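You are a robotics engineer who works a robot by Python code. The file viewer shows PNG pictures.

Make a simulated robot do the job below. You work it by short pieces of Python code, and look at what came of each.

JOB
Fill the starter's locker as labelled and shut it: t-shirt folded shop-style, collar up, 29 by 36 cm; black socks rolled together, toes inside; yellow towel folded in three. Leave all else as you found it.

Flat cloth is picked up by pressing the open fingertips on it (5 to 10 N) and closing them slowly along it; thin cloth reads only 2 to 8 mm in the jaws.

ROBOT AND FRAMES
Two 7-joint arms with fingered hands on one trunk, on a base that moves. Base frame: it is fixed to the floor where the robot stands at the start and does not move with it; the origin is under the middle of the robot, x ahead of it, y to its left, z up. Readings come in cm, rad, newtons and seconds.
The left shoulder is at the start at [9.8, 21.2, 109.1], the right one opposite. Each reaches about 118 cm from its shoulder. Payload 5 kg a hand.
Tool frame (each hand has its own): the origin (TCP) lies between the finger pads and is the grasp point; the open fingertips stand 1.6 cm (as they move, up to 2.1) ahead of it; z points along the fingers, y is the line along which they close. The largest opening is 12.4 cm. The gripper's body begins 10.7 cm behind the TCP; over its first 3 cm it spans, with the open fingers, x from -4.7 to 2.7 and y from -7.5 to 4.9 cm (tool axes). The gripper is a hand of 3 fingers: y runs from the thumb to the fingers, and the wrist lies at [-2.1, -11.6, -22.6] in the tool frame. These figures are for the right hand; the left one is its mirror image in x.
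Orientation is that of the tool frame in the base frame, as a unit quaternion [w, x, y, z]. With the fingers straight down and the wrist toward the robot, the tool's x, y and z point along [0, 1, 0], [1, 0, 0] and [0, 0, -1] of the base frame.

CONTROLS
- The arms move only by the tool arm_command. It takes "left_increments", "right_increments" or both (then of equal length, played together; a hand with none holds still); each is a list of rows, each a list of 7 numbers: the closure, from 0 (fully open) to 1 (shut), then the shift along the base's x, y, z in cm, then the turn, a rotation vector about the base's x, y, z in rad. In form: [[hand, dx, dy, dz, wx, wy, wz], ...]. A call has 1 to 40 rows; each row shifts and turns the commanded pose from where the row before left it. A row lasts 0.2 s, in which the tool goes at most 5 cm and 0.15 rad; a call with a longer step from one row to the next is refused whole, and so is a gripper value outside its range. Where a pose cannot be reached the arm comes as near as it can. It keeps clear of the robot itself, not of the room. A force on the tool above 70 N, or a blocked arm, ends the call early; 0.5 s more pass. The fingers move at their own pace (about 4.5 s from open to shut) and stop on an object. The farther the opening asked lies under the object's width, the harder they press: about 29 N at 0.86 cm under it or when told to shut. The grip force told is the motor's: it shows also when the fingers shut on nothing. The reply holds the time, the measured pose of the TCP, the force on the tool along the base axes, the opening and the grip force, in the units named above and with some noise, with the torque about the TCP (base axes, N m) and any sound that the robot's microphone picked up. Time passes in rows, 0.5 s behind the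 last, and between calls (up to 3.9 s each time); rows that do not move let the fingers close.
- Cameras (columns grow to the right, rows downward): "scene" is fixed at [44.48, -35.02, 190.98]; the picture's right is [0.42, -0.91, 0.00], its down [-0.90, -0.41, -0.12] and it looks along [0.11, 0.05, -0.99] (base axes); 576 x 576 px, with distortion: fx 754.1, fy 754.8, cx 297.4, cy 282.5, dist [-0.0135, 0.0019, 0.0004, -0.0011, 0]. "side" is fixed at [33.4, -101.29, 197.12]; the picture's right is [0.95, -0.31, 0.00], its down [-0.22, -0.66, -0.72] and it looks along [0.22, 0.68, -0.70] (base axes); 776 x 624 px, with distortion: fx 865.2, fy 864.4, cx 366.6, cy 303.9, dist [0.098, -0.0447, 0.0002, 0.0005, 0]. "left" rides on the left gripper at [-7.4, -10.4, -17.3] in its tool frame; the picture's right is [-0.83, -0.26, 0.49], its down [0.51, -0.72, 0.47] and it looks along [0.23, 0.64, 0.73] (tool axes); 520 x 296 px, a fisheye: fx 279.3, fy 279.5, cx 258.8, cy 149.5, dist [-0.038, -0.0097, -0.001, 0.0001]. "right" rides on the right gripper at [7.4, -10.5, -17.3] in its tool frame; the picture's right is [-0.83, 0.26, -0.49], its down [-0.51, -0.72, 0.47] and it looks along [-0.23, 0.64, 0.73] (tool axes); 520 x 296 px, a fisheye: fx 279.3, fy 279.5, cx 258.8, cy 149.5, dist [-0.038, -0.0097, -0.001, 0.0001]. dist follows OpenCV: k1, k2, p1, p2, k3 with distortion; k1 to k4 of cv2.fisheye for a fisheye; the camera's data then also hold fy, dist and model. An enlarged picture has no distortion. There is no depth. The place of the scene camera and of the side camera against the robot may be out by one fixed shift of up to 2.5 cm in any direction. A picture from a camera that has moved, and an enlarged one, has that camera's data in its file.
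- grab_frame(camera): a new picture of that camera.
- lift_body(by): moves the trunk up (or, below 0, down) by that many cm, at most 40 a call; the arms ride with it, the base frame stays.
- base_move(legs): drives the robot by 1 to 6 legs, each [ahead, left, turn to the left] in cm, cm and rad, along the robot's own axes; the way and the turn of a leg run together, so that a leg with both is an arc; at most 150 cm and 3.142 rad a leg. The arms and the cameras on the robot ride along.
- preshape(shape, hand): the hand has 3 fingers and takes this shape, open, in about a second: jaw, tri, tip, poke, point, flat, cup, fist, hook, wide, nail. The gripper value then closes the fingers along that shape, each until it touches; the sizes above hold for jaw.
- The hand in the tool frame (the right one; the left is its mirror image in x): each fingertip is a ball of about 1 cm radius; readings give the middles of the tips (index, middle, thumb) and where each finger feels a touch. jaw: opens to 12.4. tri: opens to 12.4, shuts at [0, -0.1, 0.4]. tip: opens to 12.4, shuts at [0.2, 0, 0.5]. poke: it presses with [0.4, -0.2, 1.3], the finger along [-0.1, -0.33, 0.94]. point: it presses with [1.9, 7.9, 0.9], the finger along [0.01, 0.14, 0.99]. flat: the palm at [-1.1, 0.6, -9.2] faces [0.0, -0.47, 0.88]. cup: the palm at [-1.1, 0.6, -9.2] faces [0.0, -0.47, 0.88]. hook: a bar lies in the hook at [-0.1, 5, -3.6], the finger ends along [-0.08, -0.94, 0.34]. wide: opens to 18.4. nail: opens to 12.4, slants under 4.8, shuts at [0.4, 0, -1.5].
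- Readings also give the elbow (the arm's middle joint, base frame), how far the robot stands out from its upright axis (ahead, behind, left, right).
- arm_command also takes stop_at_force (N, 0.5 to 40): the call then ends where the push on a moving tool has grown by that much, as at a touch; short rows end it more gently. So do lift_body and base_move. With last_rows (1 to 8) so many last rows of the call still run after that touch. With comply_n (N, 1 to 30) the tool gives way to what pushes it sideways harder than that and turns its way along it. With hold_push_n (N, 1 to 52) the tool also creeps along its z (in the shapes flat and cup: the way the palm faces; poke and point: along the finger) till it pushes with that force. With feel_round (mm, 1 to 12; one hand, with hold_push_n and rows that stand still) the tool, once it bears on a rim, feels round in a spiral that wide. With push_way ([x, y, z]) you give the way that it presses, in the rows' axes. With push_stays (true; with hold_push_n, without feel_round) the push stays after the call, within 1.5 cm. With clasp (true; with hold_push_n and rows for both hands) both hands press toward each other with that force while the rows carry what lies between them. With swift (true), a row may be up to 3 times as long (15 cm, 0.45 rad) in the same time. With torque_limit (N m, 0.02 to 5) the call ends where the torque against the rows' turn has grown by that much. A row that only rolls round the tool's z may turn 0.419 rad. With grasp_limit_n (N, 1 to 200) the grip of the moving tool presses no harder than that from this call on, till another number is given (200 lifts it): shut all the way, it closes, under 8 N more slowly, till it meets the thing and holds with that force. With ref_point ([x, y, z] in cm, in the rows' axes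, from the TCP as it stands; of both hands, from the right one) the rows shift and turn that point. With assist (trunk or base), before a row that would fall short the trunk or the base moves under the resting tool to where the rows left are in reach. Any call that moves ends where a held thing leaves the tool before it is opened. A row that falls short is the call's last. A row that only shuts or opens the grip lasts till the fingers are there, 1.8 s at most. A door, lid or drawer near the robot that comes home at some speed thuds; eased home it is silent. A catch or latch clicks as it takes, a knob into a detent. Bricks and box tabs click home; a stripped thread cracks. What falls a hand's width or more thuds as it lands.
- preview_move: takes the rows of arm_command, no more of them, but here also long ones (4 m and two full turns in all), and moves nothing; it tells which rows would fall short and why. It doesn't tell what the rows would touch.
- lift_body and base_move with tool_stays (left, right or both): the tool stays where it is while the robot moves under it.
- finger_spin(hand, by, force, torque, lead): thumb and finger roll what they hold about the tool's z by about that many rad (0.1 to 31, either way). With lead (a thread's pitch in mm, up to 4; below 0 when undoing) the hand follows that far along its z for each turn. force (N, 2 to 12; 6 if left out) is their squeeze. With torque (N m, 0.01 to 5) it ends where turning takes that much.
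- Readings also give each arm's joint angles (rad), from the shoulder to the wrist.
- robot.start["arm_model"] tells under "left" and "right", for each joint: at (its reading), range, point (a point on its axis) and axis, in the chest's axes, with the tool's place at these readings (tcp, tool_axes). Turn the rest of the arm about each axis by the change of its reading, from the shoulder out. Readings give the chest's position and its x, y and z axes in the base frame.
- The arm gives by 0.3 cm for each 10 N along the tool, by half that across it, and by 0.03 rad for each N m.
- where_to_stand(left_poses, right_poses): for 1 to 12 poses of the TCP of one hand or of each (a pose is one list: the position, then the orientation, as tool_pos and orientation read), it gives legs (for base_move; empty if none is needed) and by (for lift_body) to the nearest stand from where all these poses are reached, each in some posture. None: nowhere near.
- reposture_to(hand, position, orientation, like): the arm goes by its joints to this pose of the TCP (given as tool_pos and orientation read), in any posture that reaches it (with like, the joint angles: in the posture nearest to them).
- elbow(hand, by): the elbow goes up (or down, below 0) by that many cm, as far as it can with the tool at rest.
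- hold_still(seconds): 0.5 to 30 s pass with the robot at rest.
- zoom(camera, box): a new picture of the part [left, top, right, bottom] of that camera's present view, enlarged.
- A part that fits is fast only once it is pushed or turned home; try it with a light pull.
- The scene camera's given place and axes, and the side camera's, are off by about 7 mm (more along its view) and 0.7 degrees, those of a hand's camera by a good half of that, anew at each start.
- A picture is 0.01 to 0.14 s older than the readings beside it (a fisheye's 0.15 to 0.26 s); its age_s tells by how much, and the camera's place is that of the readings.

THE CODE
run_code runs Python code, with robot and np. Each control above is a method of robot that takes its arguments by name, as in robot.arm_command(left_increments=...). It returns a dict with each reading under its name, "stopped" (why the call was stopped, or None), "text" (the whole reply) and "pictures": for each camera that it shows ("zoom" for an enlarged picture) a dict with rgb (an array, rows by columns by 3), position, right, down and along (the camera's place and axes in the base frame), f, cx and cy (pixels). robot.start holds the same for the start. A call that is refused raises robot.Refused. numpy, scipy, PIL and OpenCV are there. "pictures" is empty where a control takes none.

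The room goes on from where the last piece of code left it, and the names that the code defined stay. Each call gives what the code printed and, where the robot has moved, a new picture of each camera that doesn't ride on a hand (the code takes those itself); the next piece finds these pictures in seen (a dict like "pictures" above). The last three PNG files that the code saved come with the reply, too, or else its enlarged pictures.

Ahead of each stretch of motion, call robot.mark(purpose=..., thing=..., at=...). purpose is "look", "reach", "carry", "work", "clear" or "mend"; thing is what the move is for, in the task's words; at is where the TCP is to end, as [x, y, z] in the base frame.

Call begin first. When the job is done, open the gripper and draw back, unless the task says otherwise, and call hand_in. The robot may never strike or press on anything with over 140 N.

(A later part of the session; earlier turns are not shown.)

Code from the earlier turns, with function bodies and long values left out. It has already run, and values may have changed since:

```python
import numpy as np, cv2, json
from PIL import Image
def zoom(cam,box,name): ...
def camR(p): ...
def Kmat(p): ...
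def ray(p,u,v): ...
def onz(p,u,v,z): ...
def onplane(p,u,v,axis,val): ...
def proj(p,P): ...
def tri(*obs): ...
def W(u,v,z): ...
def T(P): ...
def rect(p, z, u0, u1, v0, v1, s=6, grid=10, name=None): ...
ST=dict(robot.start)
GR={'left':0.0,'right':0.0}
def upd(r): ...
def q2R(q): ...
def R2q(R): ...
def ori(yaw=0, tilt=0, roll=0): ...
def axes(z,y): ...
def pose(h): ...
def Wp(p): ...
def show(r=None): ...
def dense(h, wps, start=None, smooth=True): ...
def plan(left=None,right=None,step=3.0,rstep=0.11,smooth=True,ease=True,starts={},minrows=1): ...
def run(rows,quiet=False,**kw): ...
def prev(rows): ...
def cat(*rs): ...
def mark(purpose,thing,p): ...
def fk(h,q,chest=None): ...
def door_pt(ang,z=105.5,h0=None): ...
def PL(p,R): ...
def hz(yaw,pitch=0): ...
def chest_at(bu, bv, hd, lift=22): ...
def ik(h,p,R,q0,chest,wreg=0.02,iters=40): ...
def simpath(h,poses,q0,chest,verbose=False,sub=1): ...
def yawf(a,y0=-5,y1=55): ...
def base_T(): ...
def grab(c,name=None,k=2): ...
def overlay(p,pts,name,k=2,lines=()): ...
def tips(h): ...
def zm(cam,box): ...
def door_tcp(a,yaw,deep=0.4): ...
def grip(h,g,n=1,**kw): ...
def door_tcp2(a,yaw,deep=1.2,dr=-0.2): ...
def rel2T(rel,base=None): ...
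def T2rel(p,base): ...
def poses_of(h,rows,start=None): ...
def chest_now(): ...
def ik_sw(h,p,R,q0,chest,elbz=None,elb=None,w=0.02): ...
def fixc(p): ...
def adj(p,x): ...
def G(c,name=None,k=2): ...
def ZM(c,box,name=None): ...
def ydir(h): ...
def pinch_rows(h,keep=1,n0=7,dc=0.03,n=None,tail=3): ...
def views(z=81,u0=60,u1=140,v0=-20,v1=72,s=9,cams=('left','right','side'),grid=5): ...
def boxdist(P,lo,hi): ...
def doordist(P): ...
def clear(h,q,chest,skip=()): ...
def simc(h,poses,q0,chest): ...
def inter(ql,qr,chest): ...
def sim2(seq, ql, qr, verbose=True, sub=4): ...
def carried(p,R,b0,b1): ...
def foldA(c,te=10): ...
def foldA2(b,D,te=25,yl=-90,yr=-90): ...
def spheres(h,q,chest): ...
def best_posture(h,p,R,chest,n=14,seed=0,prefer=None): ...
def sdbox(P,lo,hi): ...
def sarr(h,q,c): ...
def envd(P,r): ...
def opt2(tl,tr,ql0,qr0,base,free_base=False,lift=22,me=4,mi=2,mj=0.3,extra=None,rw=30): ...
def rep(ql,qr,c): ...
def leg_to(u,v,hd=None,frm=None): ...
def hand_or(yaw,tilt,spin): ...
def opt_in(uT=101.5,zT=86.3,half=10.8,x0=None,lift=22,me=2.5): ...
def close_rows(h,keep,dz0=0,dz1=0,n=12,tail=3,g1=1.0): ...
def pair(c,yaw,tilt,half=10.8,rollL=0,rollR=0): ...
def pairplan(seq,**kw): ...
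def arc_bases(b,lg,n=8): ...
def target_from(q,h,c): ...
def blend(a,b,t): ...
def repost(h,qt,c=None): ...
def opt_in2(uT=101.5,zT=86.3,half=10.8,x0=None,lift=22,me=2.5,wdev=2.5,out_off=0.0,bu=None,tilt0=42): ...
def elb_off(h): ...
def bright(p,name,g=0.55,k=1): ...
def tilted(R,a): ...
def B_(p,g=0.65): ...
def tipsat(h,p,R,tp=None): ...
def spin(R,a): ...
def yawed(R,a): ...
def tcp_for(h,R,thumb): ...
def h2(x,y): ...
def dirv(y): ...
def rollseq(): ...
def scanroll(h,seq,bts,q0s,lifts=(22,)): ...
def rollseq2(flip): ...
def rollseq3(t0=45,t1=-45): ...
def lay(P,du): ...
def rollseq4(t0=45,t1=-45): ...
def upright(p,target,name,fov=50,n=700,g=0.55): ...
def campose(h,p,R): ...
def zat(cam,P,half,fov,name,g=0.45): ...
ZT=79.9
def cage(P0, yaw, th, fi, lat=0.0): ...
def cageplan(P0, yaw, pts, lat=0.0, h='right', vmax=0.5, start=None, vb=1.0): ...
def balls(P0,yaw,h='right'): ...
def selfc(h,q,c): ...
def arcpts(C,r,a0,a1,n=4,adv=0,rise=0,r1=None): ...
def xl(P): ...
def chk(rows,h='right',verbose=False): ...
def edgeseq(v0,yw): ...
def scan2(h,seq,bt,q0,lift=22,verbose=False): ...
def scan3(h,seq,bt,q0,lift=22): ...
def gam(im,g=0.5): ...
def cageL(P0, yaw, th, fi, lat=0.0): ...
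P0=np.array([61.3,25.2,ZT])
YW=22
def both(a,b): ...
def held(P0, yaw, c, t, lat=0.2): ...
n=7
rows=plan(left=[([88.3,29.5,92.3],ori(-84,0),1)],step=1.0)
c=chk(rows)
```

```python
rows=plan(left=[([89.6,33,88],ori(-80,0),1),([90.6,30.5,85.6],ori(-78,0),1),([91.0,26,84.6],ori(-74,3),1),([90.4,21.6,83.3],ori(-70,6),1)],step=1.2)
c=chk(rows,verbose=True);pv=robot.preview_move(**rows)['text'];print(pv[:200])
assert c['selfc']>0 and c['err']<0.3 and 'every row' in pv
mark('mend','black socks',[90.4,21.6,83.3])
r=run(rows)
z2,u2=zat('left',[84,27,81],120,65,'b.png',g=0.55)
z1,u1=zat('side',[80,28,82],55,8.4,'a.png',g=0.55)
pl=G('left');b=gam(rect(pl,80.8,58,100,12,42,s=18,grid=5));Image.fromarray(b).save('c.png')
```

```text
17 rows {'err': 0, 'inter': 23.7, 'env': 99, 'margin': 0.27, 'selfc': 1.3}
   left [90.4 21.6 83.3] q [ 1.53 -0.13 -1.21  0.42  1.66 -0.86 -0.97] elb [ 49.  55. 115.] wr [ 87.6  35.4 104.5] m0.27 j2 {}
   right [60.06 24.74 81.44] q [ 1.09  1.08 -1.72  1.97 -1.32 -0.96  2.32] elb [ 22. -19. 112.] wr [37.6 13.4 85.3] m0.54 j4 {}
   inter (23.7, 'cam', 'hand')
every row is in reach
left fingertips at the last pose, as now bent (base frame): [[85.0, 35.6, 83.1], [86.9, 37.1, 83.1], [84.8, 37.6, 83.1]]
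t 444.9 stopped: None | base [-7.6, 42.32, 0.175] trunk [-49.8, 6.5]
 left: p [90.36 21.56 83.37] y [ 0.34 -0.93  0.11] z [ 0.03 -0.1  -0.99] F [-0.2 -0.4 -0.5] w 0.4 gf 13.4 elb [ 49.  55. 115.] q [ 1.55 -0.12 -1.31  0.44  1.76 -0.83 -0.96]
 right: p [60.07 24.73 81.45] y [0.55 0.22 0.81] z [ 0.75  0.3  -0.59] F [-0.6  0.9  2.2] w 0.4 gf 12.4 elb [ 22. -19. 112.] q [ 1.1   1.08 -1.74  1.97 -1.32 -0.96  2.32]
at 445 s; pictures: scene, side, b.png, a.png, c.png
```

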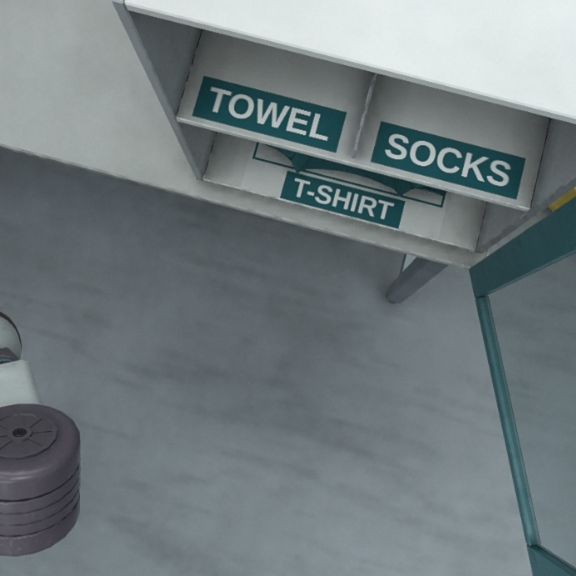

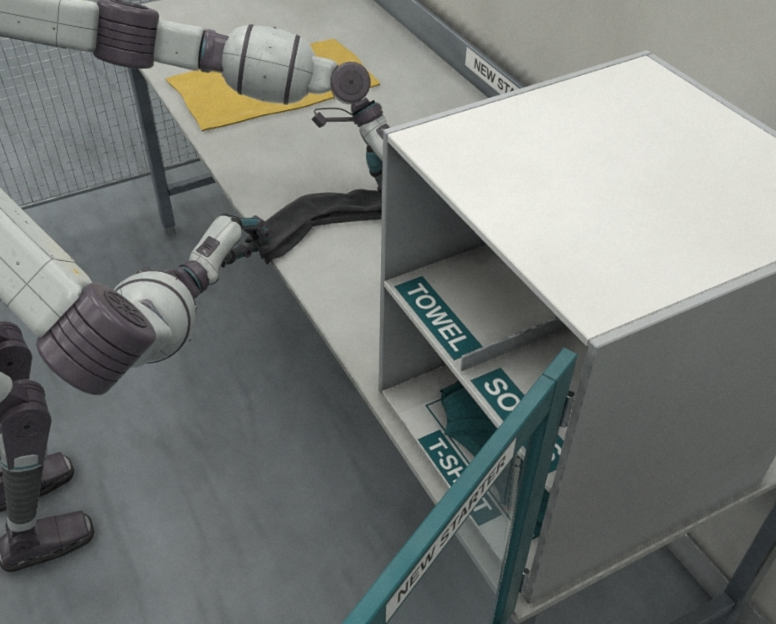

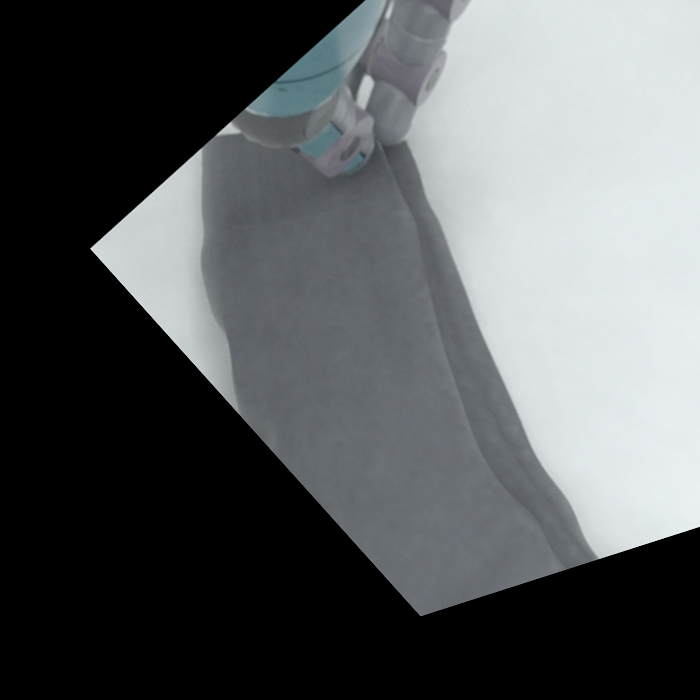

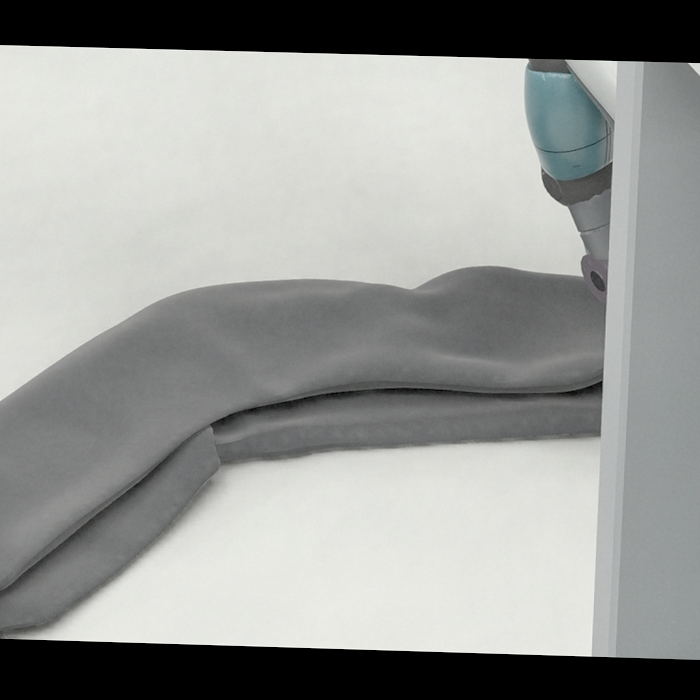

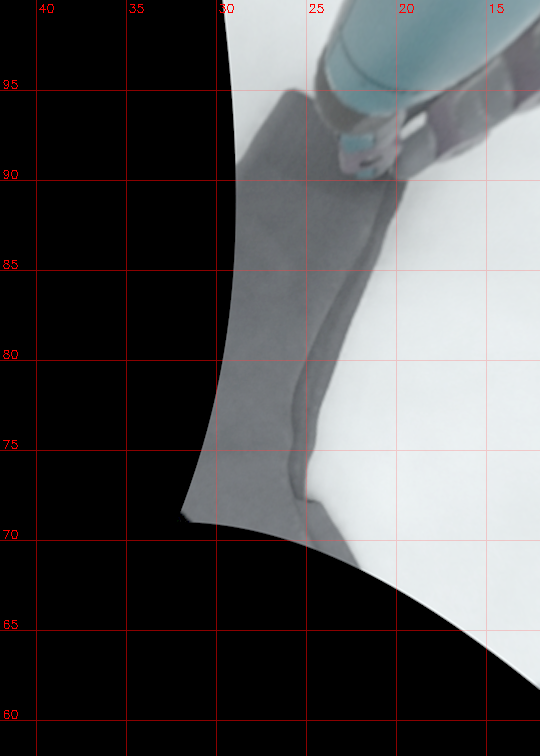

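```python
p,R=pose('left')
rl=cat(plan(left=[(p+[0.1,-0.4,0],R,0.76)],minrows=6,ease=False),)
g0=GR['left'];GR['left']=0.76
rl=cat(rl,plan(left=[(p+[-0.3,-0.6,4],ori(-70,8),0.76),([86,27,91],ori(-76,18),0.8),([80,47,90],ori(-92,36),0.9)],starts={'left':(p+[0.1,-0.4,0],R)},step=2.6));GR['left']=g0
rr=cageplan(P0,YW,[((-1.7,0.4),(-0.35,2.25)),((-3.2,0.0),(-0.3,2.7)),((-5.2,-2.0),(-0.2,2.9)),((-4.9,-4.3),(0.0,2.9))],lat=0.2)
rows=both(rl,rr);c=chk(rows);assert c['selfc']>0 and c['err']<0.3
mark('clear','black socks',[80,47,90])
r=run(rows)
print(balls(P0,YW))
z1,u1=zat('side',[60,24,79],30,4.6,'a.png',g=0.55)
z3,u3=zat('right',[60,25,78.5],60,35,'b.png',g=0.6)
z2,u2=zat('left',[75,27,81],125,70,'c.png',g=0.6)
```

```text
21 rows {'err': 0, 'inter': 22.3, 'env': 99, 'margin': 0.26, 'selfc': -0.4}
Traceback (most recent call last):
  File "code205", line 6, in <module>
    rows=both(rl,rr);c=chk(rows);assert c['selfc']>0 and c['err']<0.3
                                        ^^^^^^^^^^^^^^^^^^^^^^^^^^^^^
AssertionError
at 445 s; pictures: none, as the robot has not moved
```

```python
p,R=pose('left')
rl=plan(left=[(p+[0.1,-0.4,0],R,0.76)],minrows=6,ease=False)
g0=GR['left'];GR['left']=0.76
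rl=cat(rl,plan(left=[(p+[-0.3,-0.6,4],ori(-70,8),0.76),([86,27,91],ori(-74,18),0.8),([82,49,90],ori(-84,34),0.9)],starts={'left':(p+[0.1,-0.4,0],R)},step=2.6));GR['left']=g0
rows=both(rl,rr);c=chk(rows);assert c['selfc']>0 and c['err']<0.3
mark('clear','black socks',[82,49,90])
r=run(rows)
print(balls(P0,YW))
z1,u1=zat('side',[60,24,79],30,4.6,'a.png',g=0.55)
z3,u3=zat('right',[60,25,78.5],60,35,'b.png',g=0.6)
z2,u2=zat('left',[75,27,81],125,70,'c.png',g=0.6)
```

```text
21 rows {'err': 0, 'inter': 22.3, 'env': 99, 'margin': 0.26, 'selfc': 1.1}
t 449.4 stopped: None | base [-7.6, 42.33, 0.175] trunk [-49.8, 6.5]
 left: p [82.03 49.09 89.96] y [ 0.08 -0.82  0.56] z [ 0.06 -0.56 -0.83] F [-0.1 -0.2 -0.5] w 1.12 gf 0.0 elb [ 40.  86. 107.] q [ 1.28  0.54 -0.99  1.09  2.24 -1.06 -1.48]
 right: p [58.71 24.16 79.44] y [0.52 0.21 0.82] z [ 0.76  0.31 -0.57] F [-0.8  0.6  2.4] w 6.43 gf 0.0 elb [ 22. -18. 111.] q [ 1.06  1.06 -1.75  1.93 -1.4  -1.02  2.37]
[[ 0.02 -0.86  2.71]
 [ 0.11  1.57  2.76]
 [-5.05  0.05 -4.17]]
at 449 s; pictures: scene, side, a.png, b.png, c.png
```

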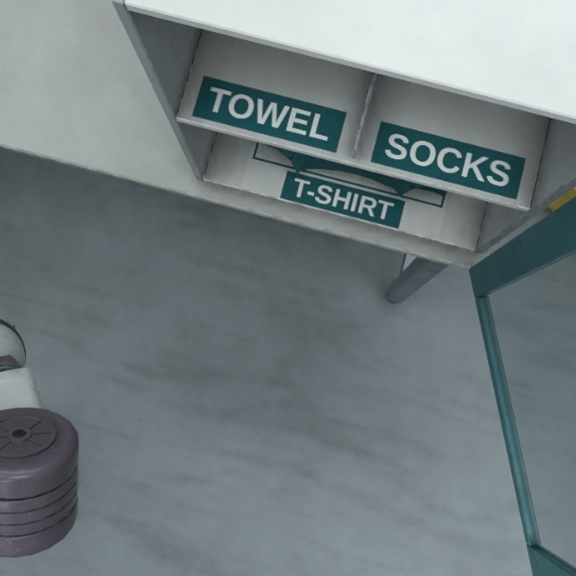

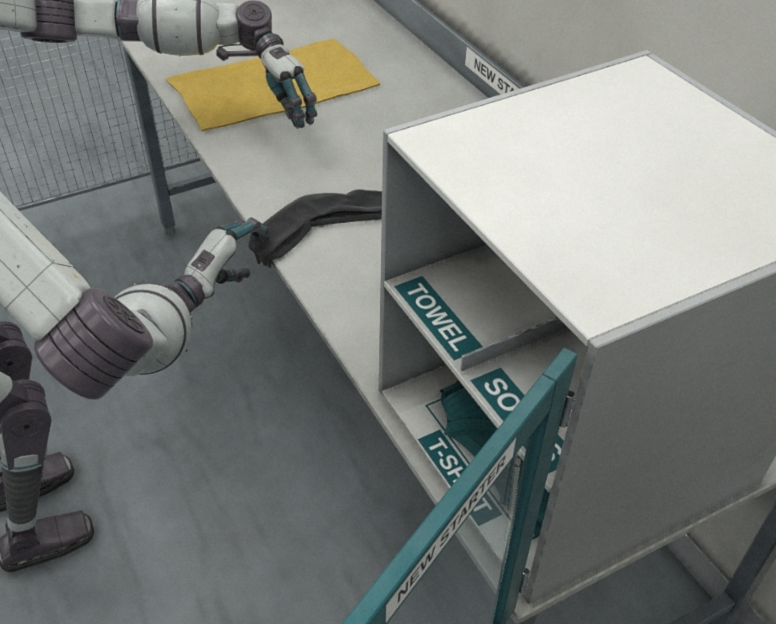

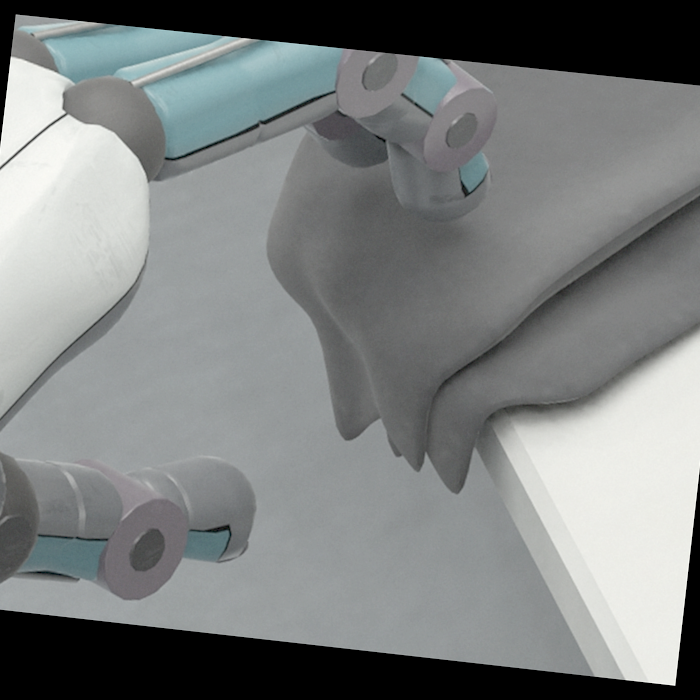

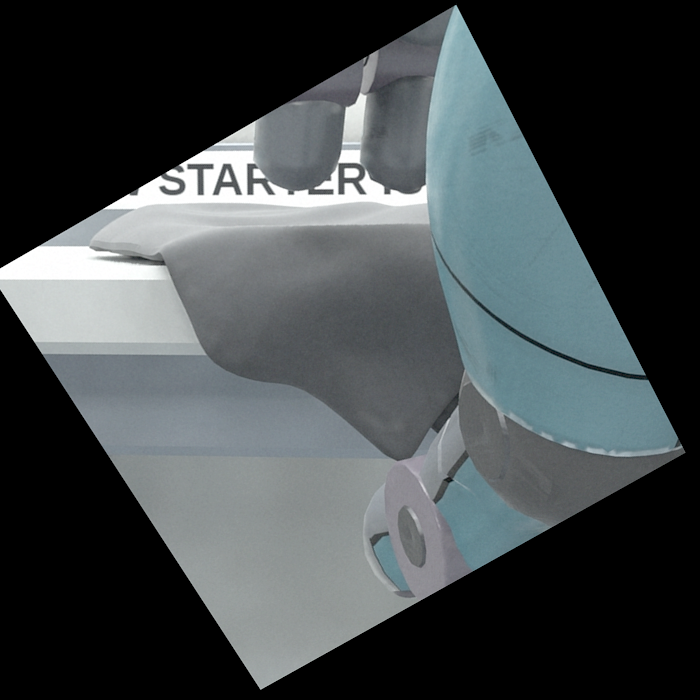

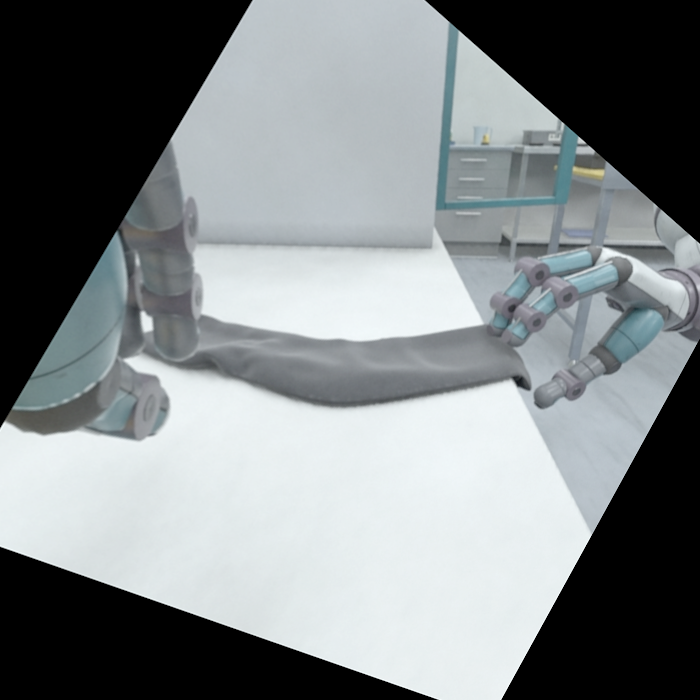

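```python
def loc(X): 
    d=T(X)-P0;return np.array([d@dirv(YW),d@dirv(YW-90),d[2]]).round(2)
X,e=tri((u1,347,437),(u3,403,460));print('A-mid',T(X).round(2),loc(X),e)
X,e=tri((u1,270,255),(u3,222,368));print('A-left',T(X).round(2),loc(X),e)
for z in (76,77,78,79):
    print(z,[T(onz(u1,x,y,z)).round(1) for x,y in((397,455),(418,468),(457,492))])
print(proj(u1,Wp(tips('right')[2])))
z2,u2=zat('left',[60,26,79],28,14,'c.png',g=0.6)
```

```text
A-mid [59.96 24.   76.35] [-1.69  0.61 -3.55] [0.18, 0.18]
A-left [59.57 27.77 78.34] [-0.64 -3.03 -1.56] [0.27, 0.27]
76 [array([61. , 23.8, 76. ]), array([61.3, 23.2, 76. ]), array([61.8, 22.2, 76. ])]
77 [array([60.6, 22.7, 77. ]), array([60.9, 22.2, 77. ]), array([61.4, 21.2, 77. ])]
78 [array([60.2, 21.6, 78. ]), array([60.5, 21.1, 78. ]), array([61. , 20.1, 78. ])]
79 [array([59.9, 20.5, 79. ]), array([60.1, 20. , 79. ]), array([60.7, 19.1, 79. ])]
[[208.39 523.5 ]]
at 449 s; pictures: c.png
```

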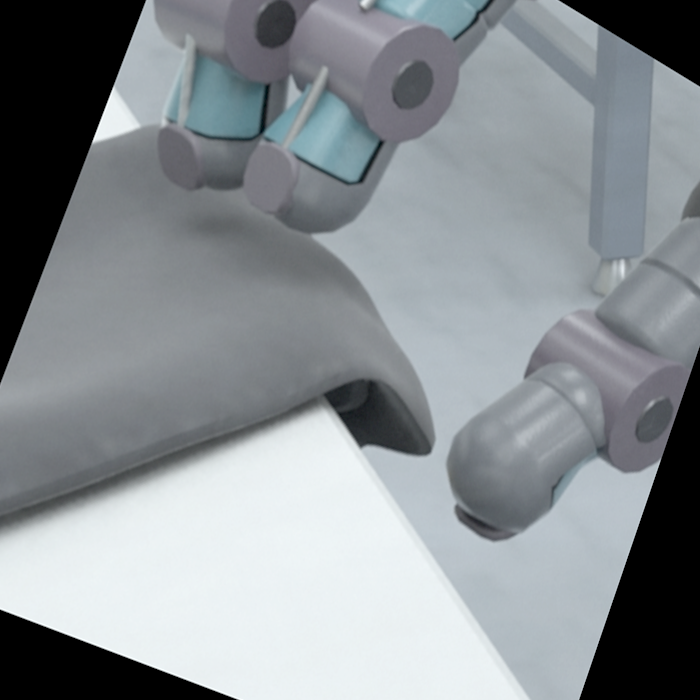

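```python
b=balls(P0,YW)
P0=np.array([61.3,24.4,ZT])
q=[cage(P0,YW,(-3.2,-5.0),(1.6,3.0),0.2),cage(P0,YW,(-1.5,-4.0-1.0),(2.6,2.6),0.2)]
rows=plan(right=q,step=1.0);c=chk(rows,verbose=True);assert c['selfc']>0 and c['err']<0.3
mark('mend','black socks',q[1][0])
r=run(rows,quiet=True);print(balls(P0,YW),T(ST['right_force']))
r=run({'right_increments':[[GR['right'],0,0,-0.12,0,0,0]]*9},stop_at_force=3)
print(balls(P0,YW))
z1,u1=zat('side',[61,24,79],30,4.6,'a.png',g=0.55)
z3,u3=zat('right',[60,25,78.5],60,35,'b.png',g=0.6)
z2,u2=zat('left',[61,26,79],28,14,'c.png',g=0.6)
```

```text
5 rows {'err': 0, 'inter': 39.0, 'env': 99, 'margin': 0.53, 'selfc': 1.0}
   left [82.03 49.09 89.96] q [ 1.24  0.52 -0.9   1.09  2.16 -1.09 -1.45] elb [ 40.  85. 106.] wr [ 81.8  71.5 102.1] m0.71 j5 {}
   right [61.47 24.47 78.9 ] q [ 1.05  1.   -1.73  1.81 -1.5  -1.08  2.47] elb [ 23. -16. 109.] wr [38.8 13.  79.4] m0.53 j7 {}
   inter (39.0, 'hand', 'hand')
[[ 2.54 -0.89  2.54]
 [ 2.62  1.54  2.59]
 [-1.64 -0.01 -4.99]] [-1.09  0.7   2.3 ]
t 452.9 stopped: None | base [-7.6, 42.33, 0.175] trunk [-49.8, 6.5]
 left: p [82.02 49.07 89.94] y [ 0.08 -0.82  0.56] z [ 0.06 -0.56 -0.83] F [-0.1 -0.5 -0.8] w 1.12 gf 0.1 elb [ 40.  86. 107.] q [ 1.28  0.54 -0.99  1.09  2.24 -1.06 -1.47]
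 right: p [61.41 24.47 77.9 ] y [0.44 0.18 0.88] z [ 0.82  0.33 -0.47] F [-1.1  0.9  3.7] w 6.65 gf 0.0 elb [ 23. -16. 108.] q [ 1.05  0.98 -1.75  1.79 -1.51 -1.1   2.48]
[[ 2.58 -0.86  1.47]
 [ 2.66  1.57  1.52]
 [-1.61  0.03 -6.06]]
at 453 s; pictures: scene, side, a.png, b.png, c.png
```

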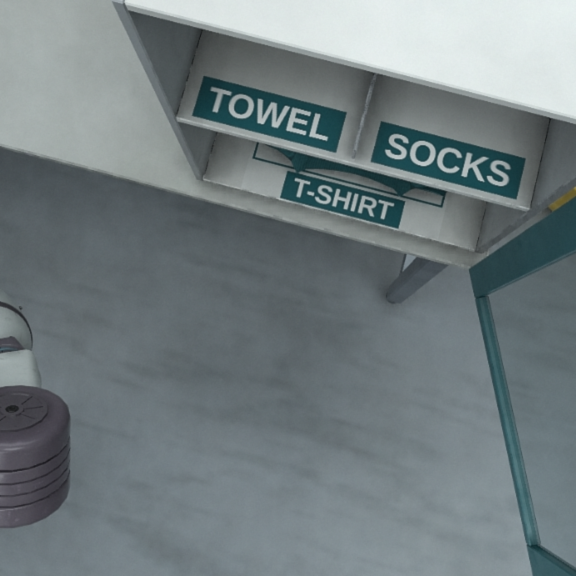

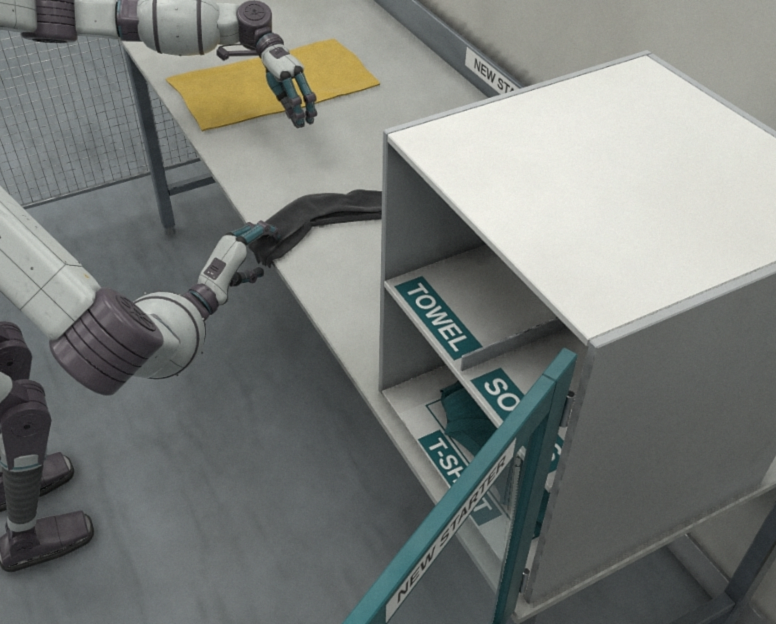

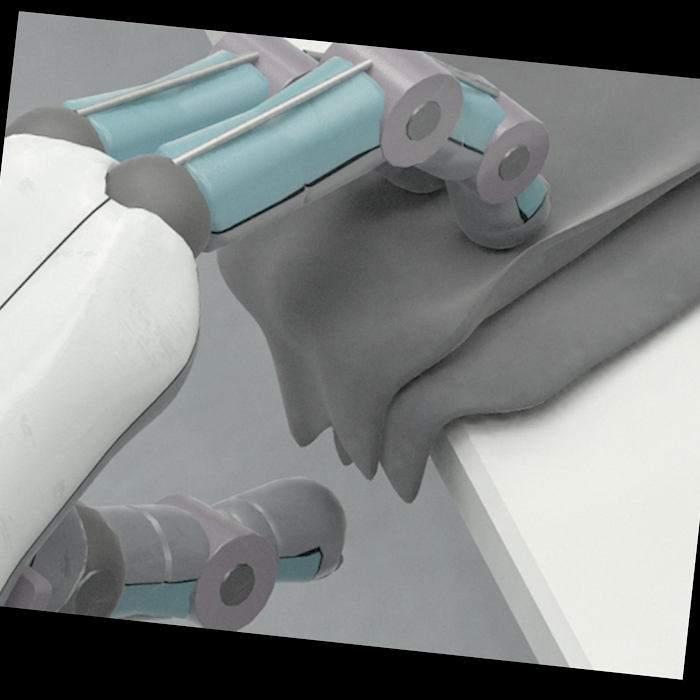

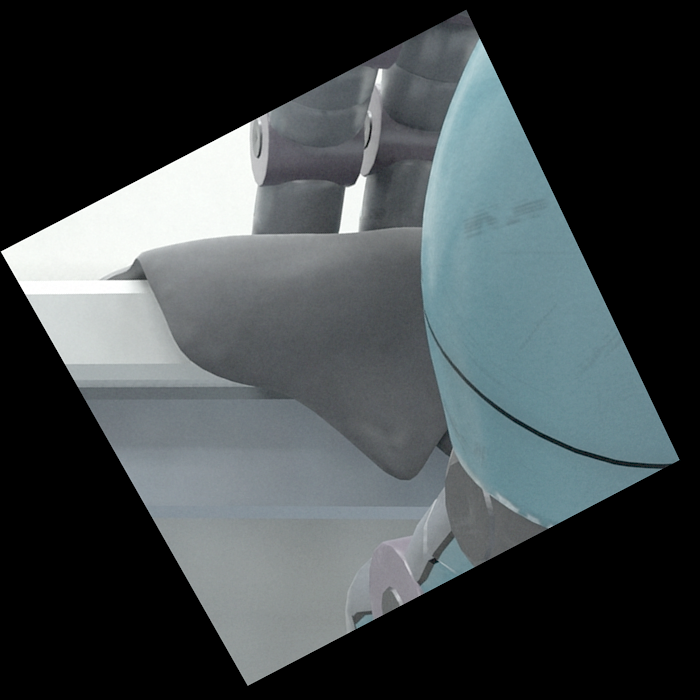

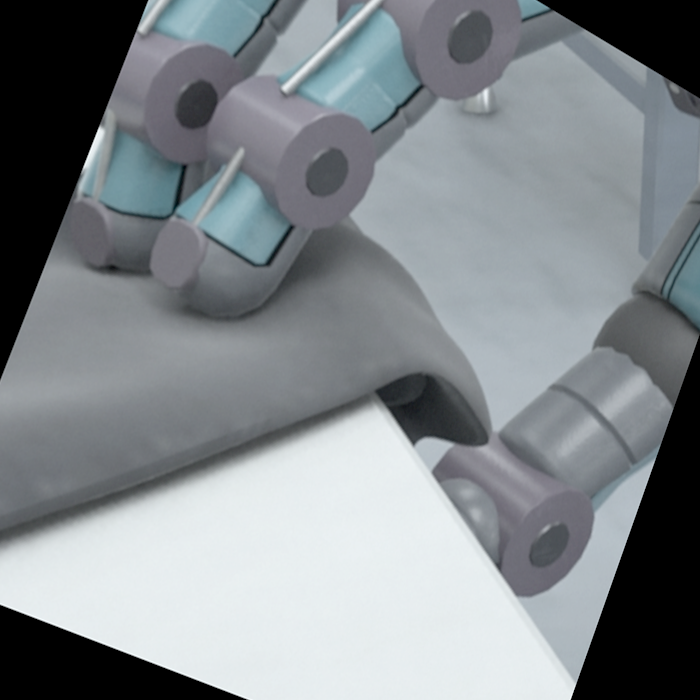

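```python
rows=cageplan(P0,YW,[((-1.55,-6.05),(2.6,1.5)),((-1.4,-4.6),(2.8,1.3)),((-1.45,-1.9),(5.8,1.3))],lat=0.2,vb=0.6)
c=chk(rows);assert c['selfc']>0 and c['err']<0.3
mark('mend','black socks',poses_of('right',rows)[-1][0])
r=run(rows,stop_at_force=12)
print(balls(P0,YW))
z1,u1=zat('side',[64,25,80],40,6.2,'a.png',g=0.55)
z3,u3=zat('right',[61,25,79.5],60,35,'b.png',g=0.6)
z2,u2=zat('left',[63,26,80],36,18,'c.png',g=0.6)
```

```text
8 rows {'err': 0, 'inter': 31.2, 'env': 99, 'margin': 0.47, 'selfc': 1.0}
t 455.0 stopped: None | base [-7.6, 42.33, 0.175] trunk [-49.8, 6.5]
 left: p [82.01 49.07 89.93] y [ 0.08 -0.82  0.56] z [ 0.06 -0.56 -0.83] F [-0.3 -0.4 -0.5] w 1.12 gf 0.0 elb [ 40.  86. 107.] q [ 1.28  0.54 -0.99  1.09  2.24 -1.06 -1.47]
 right: p [63.11 25.17 80.17] y [0.85 0.33 0.41] z [ 0.38  0.16 -0.91] F [-1.3 -0.5  6.4] w 5.92 gf 0.1 elb [ 28. -18. 118.] q [ 1.43  1.06 -1.85  2.05 -0.37 -0.69  1.74]
[[ 5.96 -0.78  1.49]
 [ 5.89  1.56  1.5 ]
 [-1.63 -0.05 -1.7 ]]
at 455 s; pictures: scene, side, a.png, b.png, c.png
```

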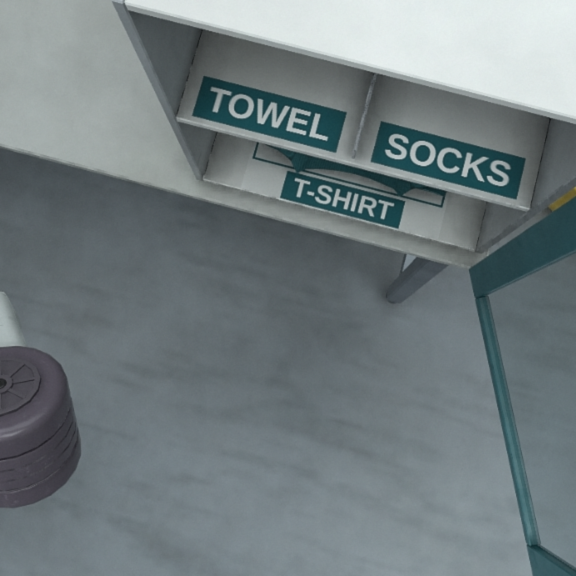

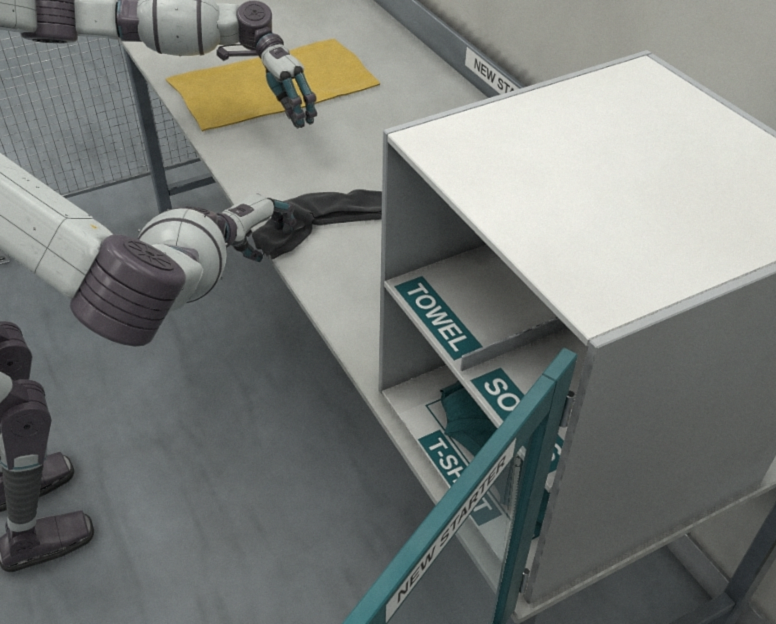

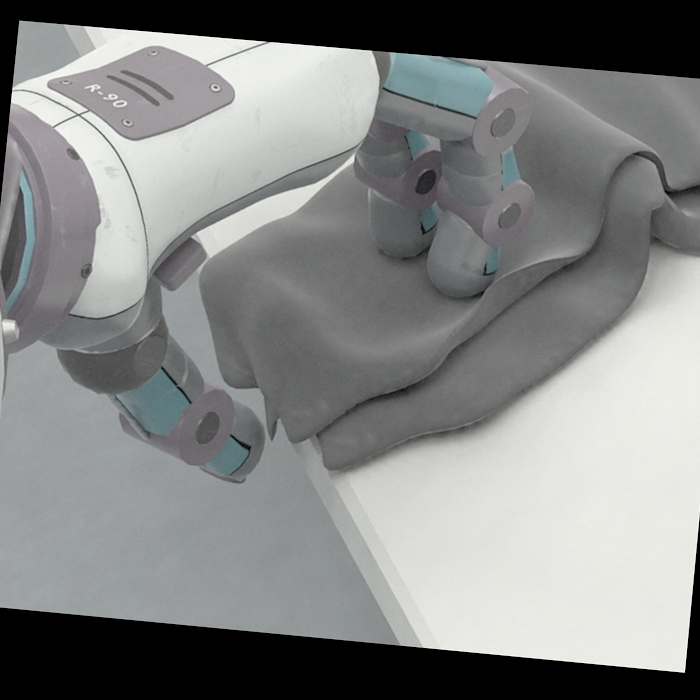

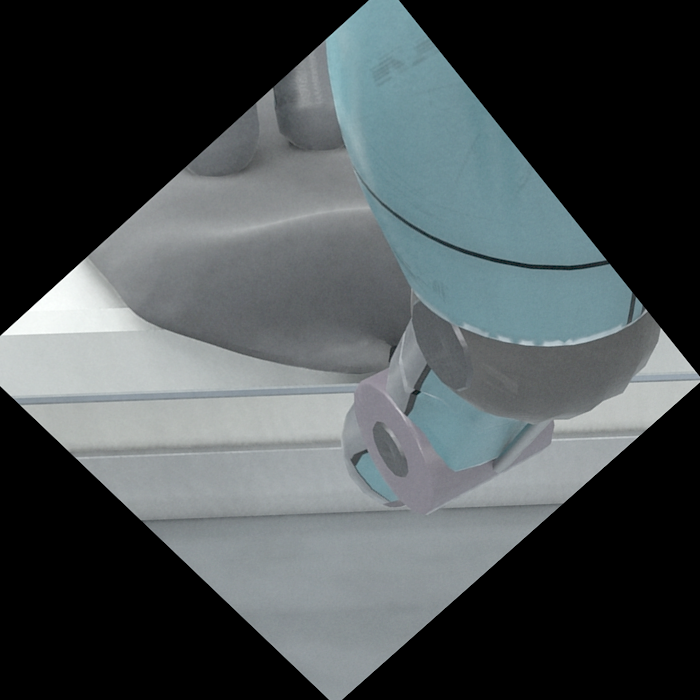

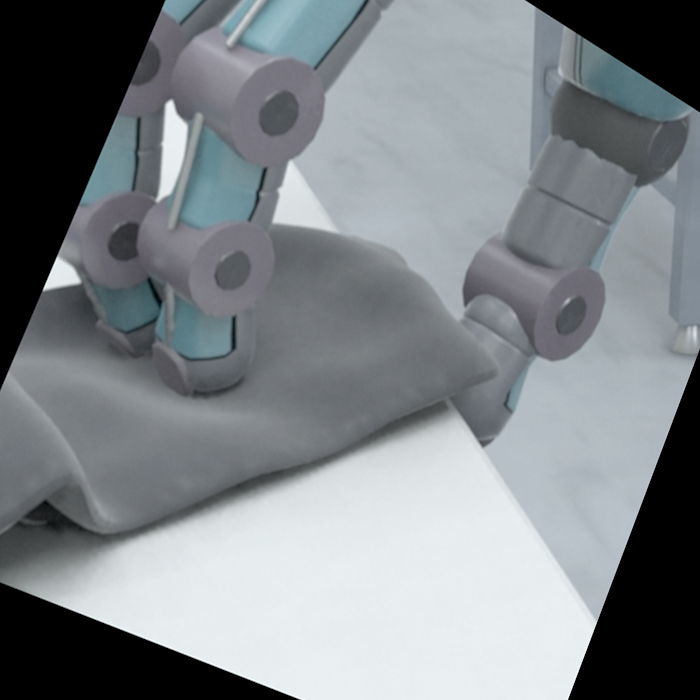

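```python
z1,u1=zat('side',[61,24,80],22,3.2,'a.png',g=0.55)
z3,u3=zat('right',[61,24,79.5],40,22,'b.png',g=0.6)
z2,u2=zat('left',[61,25,80],22,11,'c.png',g=0.6)
print(proj(u1,Wp(tips('right')[2])),proj(u3,Wp(tips('right')[2])),proj(u2,Wp(tips('right')[2])))
```

```text
[[272.95 468.74]] [[376.23 507.47]] [[413.92 430.09]]
at 455 s; pictures: a.png, b.png, c.png
```

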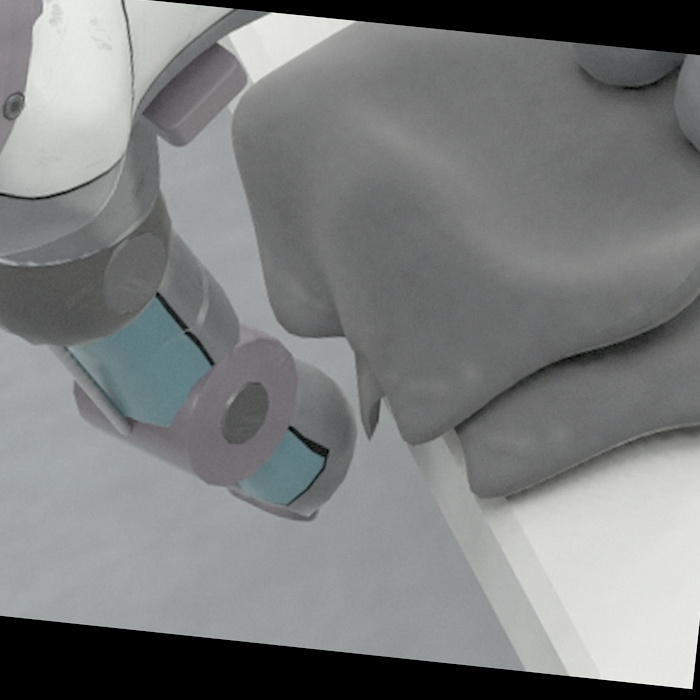

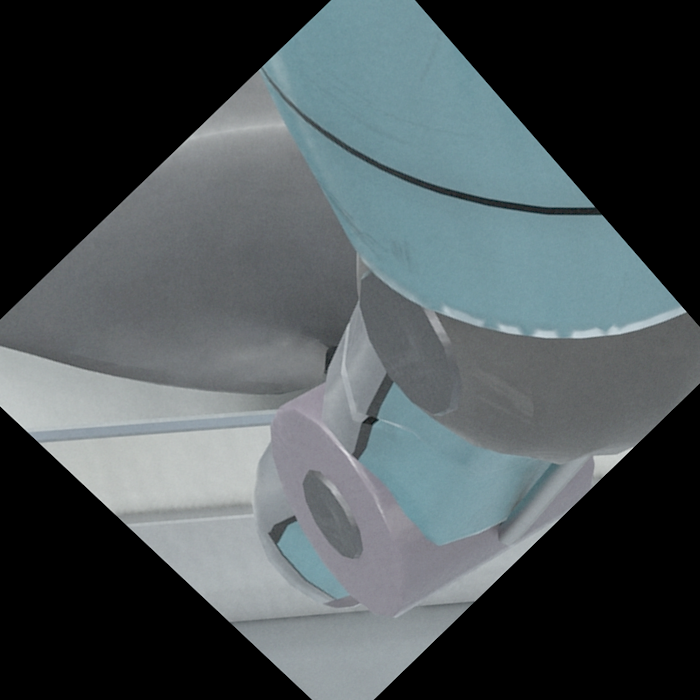

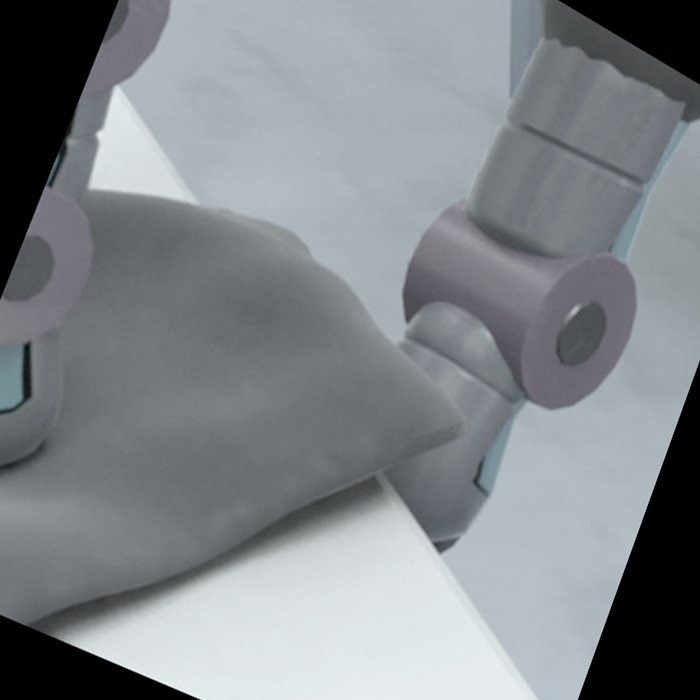

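```python
print([T(onz(u1,372,437,z)).round(1) for z in(78,78.5,79,79.5)])
P0=np.array([61.3,24.0,ZT]);b=balls(P0,YW);print(b)
rows=cageplan(P0,YW,[((-1.45,-1.9),(5.9,1.3)),((-1.8,-2.4),(5.3,3.2)),((-1.45,-2.7),(2.4,3.3)),((-1.2,-1.2),(2.3,3.2)),((-1.15,0.1),(2.3,3.1))],lat=0.2,vb=0.8)
c=chk(rows);assert c['selfc']>0 and c['err']<0.3
mark('mend','black socks',poses_of('right',rows)[-1][0])
r=run(rows)
print(balls(P0,YW))
z1,u1=zat('side',[62,24,80],26,3.8,'a.png',g=0.55)
z3,u3=zat('right',[61,24,80.5],46,25,'b.png',g=0.6)
z2,u2=zat('left',[62,25,81],26,13,'c.png',g=0.6)
```

```text
[array([61.4, 24.3, 78. ]), array([61.2, 23.7, 78.5]), array([61.1, 23.2, 79. ]), array([60.9, 22.6, 79.5])]
[[ 6.11 -1.15  1.49]
 [ 6.04  1.19  1.5 ]
 [-1.48 -0.43 -1.7 ]]
14 rows {'err': 0, 'inter': 32.4, 'env': 99, 'margin': 0.47, 'selfc': 1.0}
t 458.3 stopped: None | base [-7.6, 42.33, 0.175] trunk [-49.8, 6.5]
 left: p [82.04 49.06 89.96] y [ 0.08 -0.82  0.56] z [ 0.06 -0.56 -0.83] F [-0.1 -0.4 -0.5] w 1.12 gf 0.1 elb [ 40.  86. 107.] q [ 1.28  0.54 -0.99  1.09  2.24 -1.06 -1.47]
 right: p [61.61 24.08 81.53] y [0.7  0.29 0.65] z [ 0.6   0.24 -0.76] F [-0.4  0.9  1.6] w 2.68 gf 11.0 elb [ 23. -20. 115.] q [ 1.18  1.12 -1.7   2.04 -0.95 -0.76  2.08]
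[[ 2.02 -0.76  2.58]
 [ 2.29  1.57  2.76]
 [-0.97 -0.12  0.36]]
at 459 s; pictures: scene, side, a.png, b.png, c.png
```

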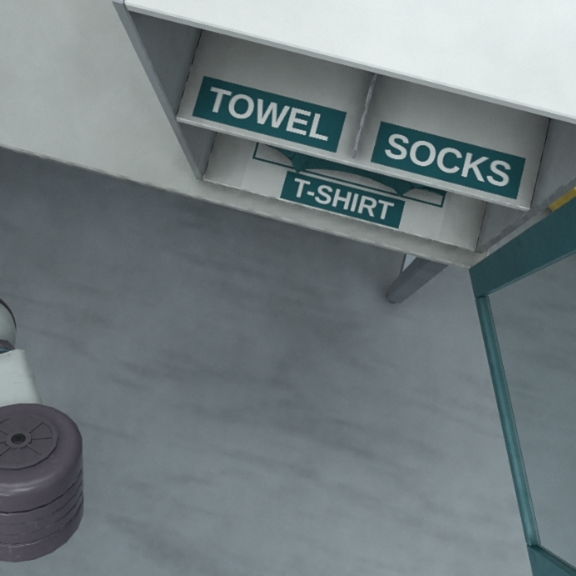

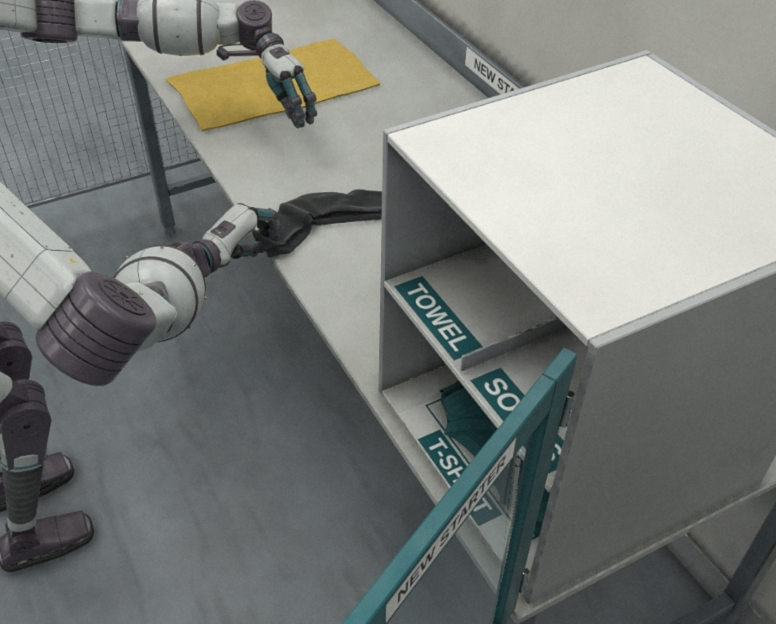

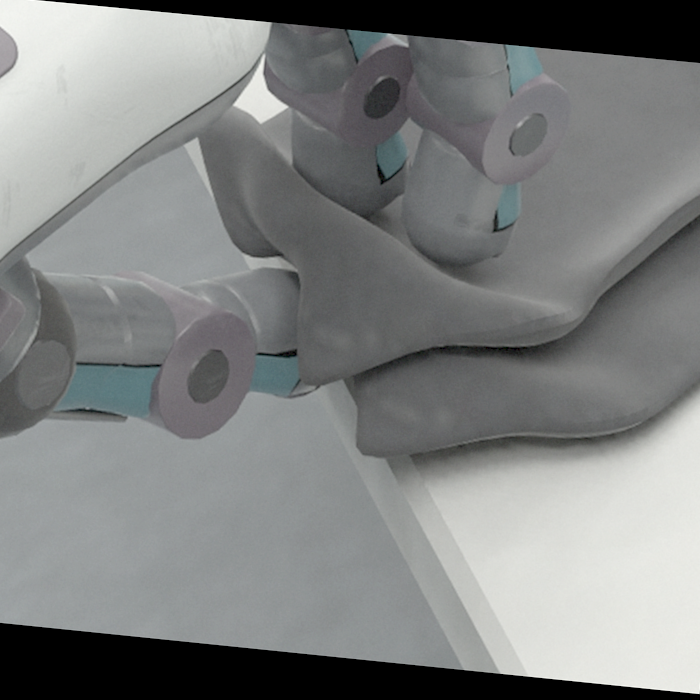

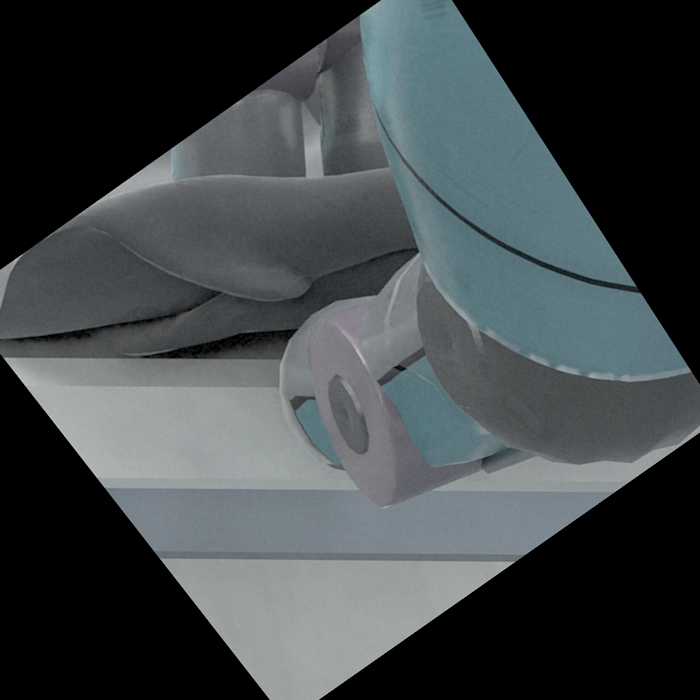

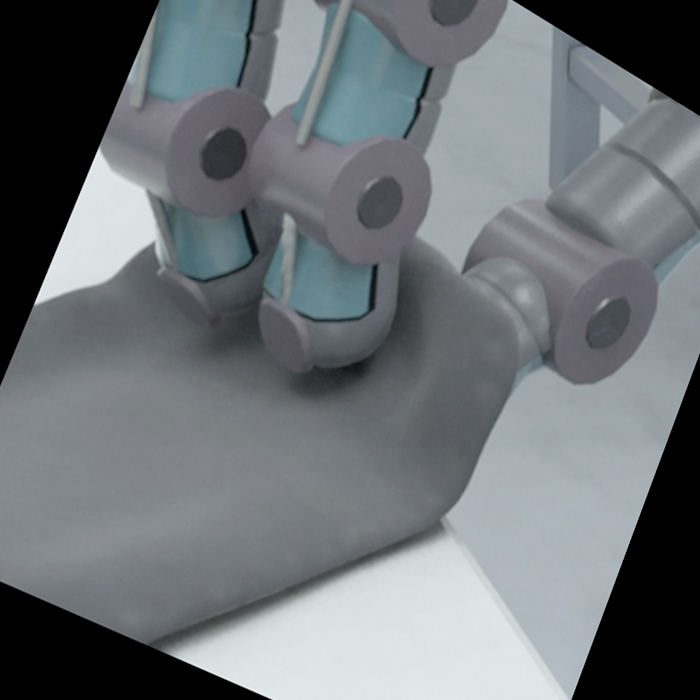

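```python
rows=cageplan(P0,YW,[((-1.15,0.1),(2.3,3.1)),((-0.95,0.55),(2.3,1.9)),((-0.7,0.85),(1.1,2.15))],lat=0.2,vb=0.5)
rows['right_increments']+=[[1,0,0,0,0,0,0]]*4
mark('work','black socks',poses_of('right',rows)[-1][0])
r=run(rows,grasp_limit_n=12)
print(balls(P0,YW))
z1,u1=zat('side',[62,24,80],26,3.8,'a.png',g=0.55)
z3,u3=zat('right',[61,24,80.5],46,25,'b.png',g=0.6)
z2,u2=zat('left',[62,25,81],26,13,'c.png',g=0.6)
```

```text
t 461.1 stopped: None | base [-7.6, 42.33, 0.175] trunk [-49.8, 6.5]
 left: p [82.04 49.06 89.98] y [ 0.08 -0.82  0.56] z [ 0.06 -0.56 -0.83] F [-0.2 -0.5 -0.6] w 1.12 gf 0.1 elb [ 40.  86. 107.] q [ 1.28  0.54 -0.99  1.09  2.24 -1.06 -1.48]
 right: p [61.29 23.98 81.79] y [0.75 0.3  0.58] z [ 0.54  0.22 -0.81] F [-0.6  0.7  1.4] w 0.97 gf 5.7 elb [ 23. -20. 116.] q [ 1.22  1.13 -1.7   2.08 -0.78 -0.72  1.96]
[[ 1.18 -0.94  2.22]
 [ 1.32  1.54  2.32]
 [-0.71 -0.18  1.  ]]
at 461 s; pictures: scene, side, a.png, b.png, c.png
```

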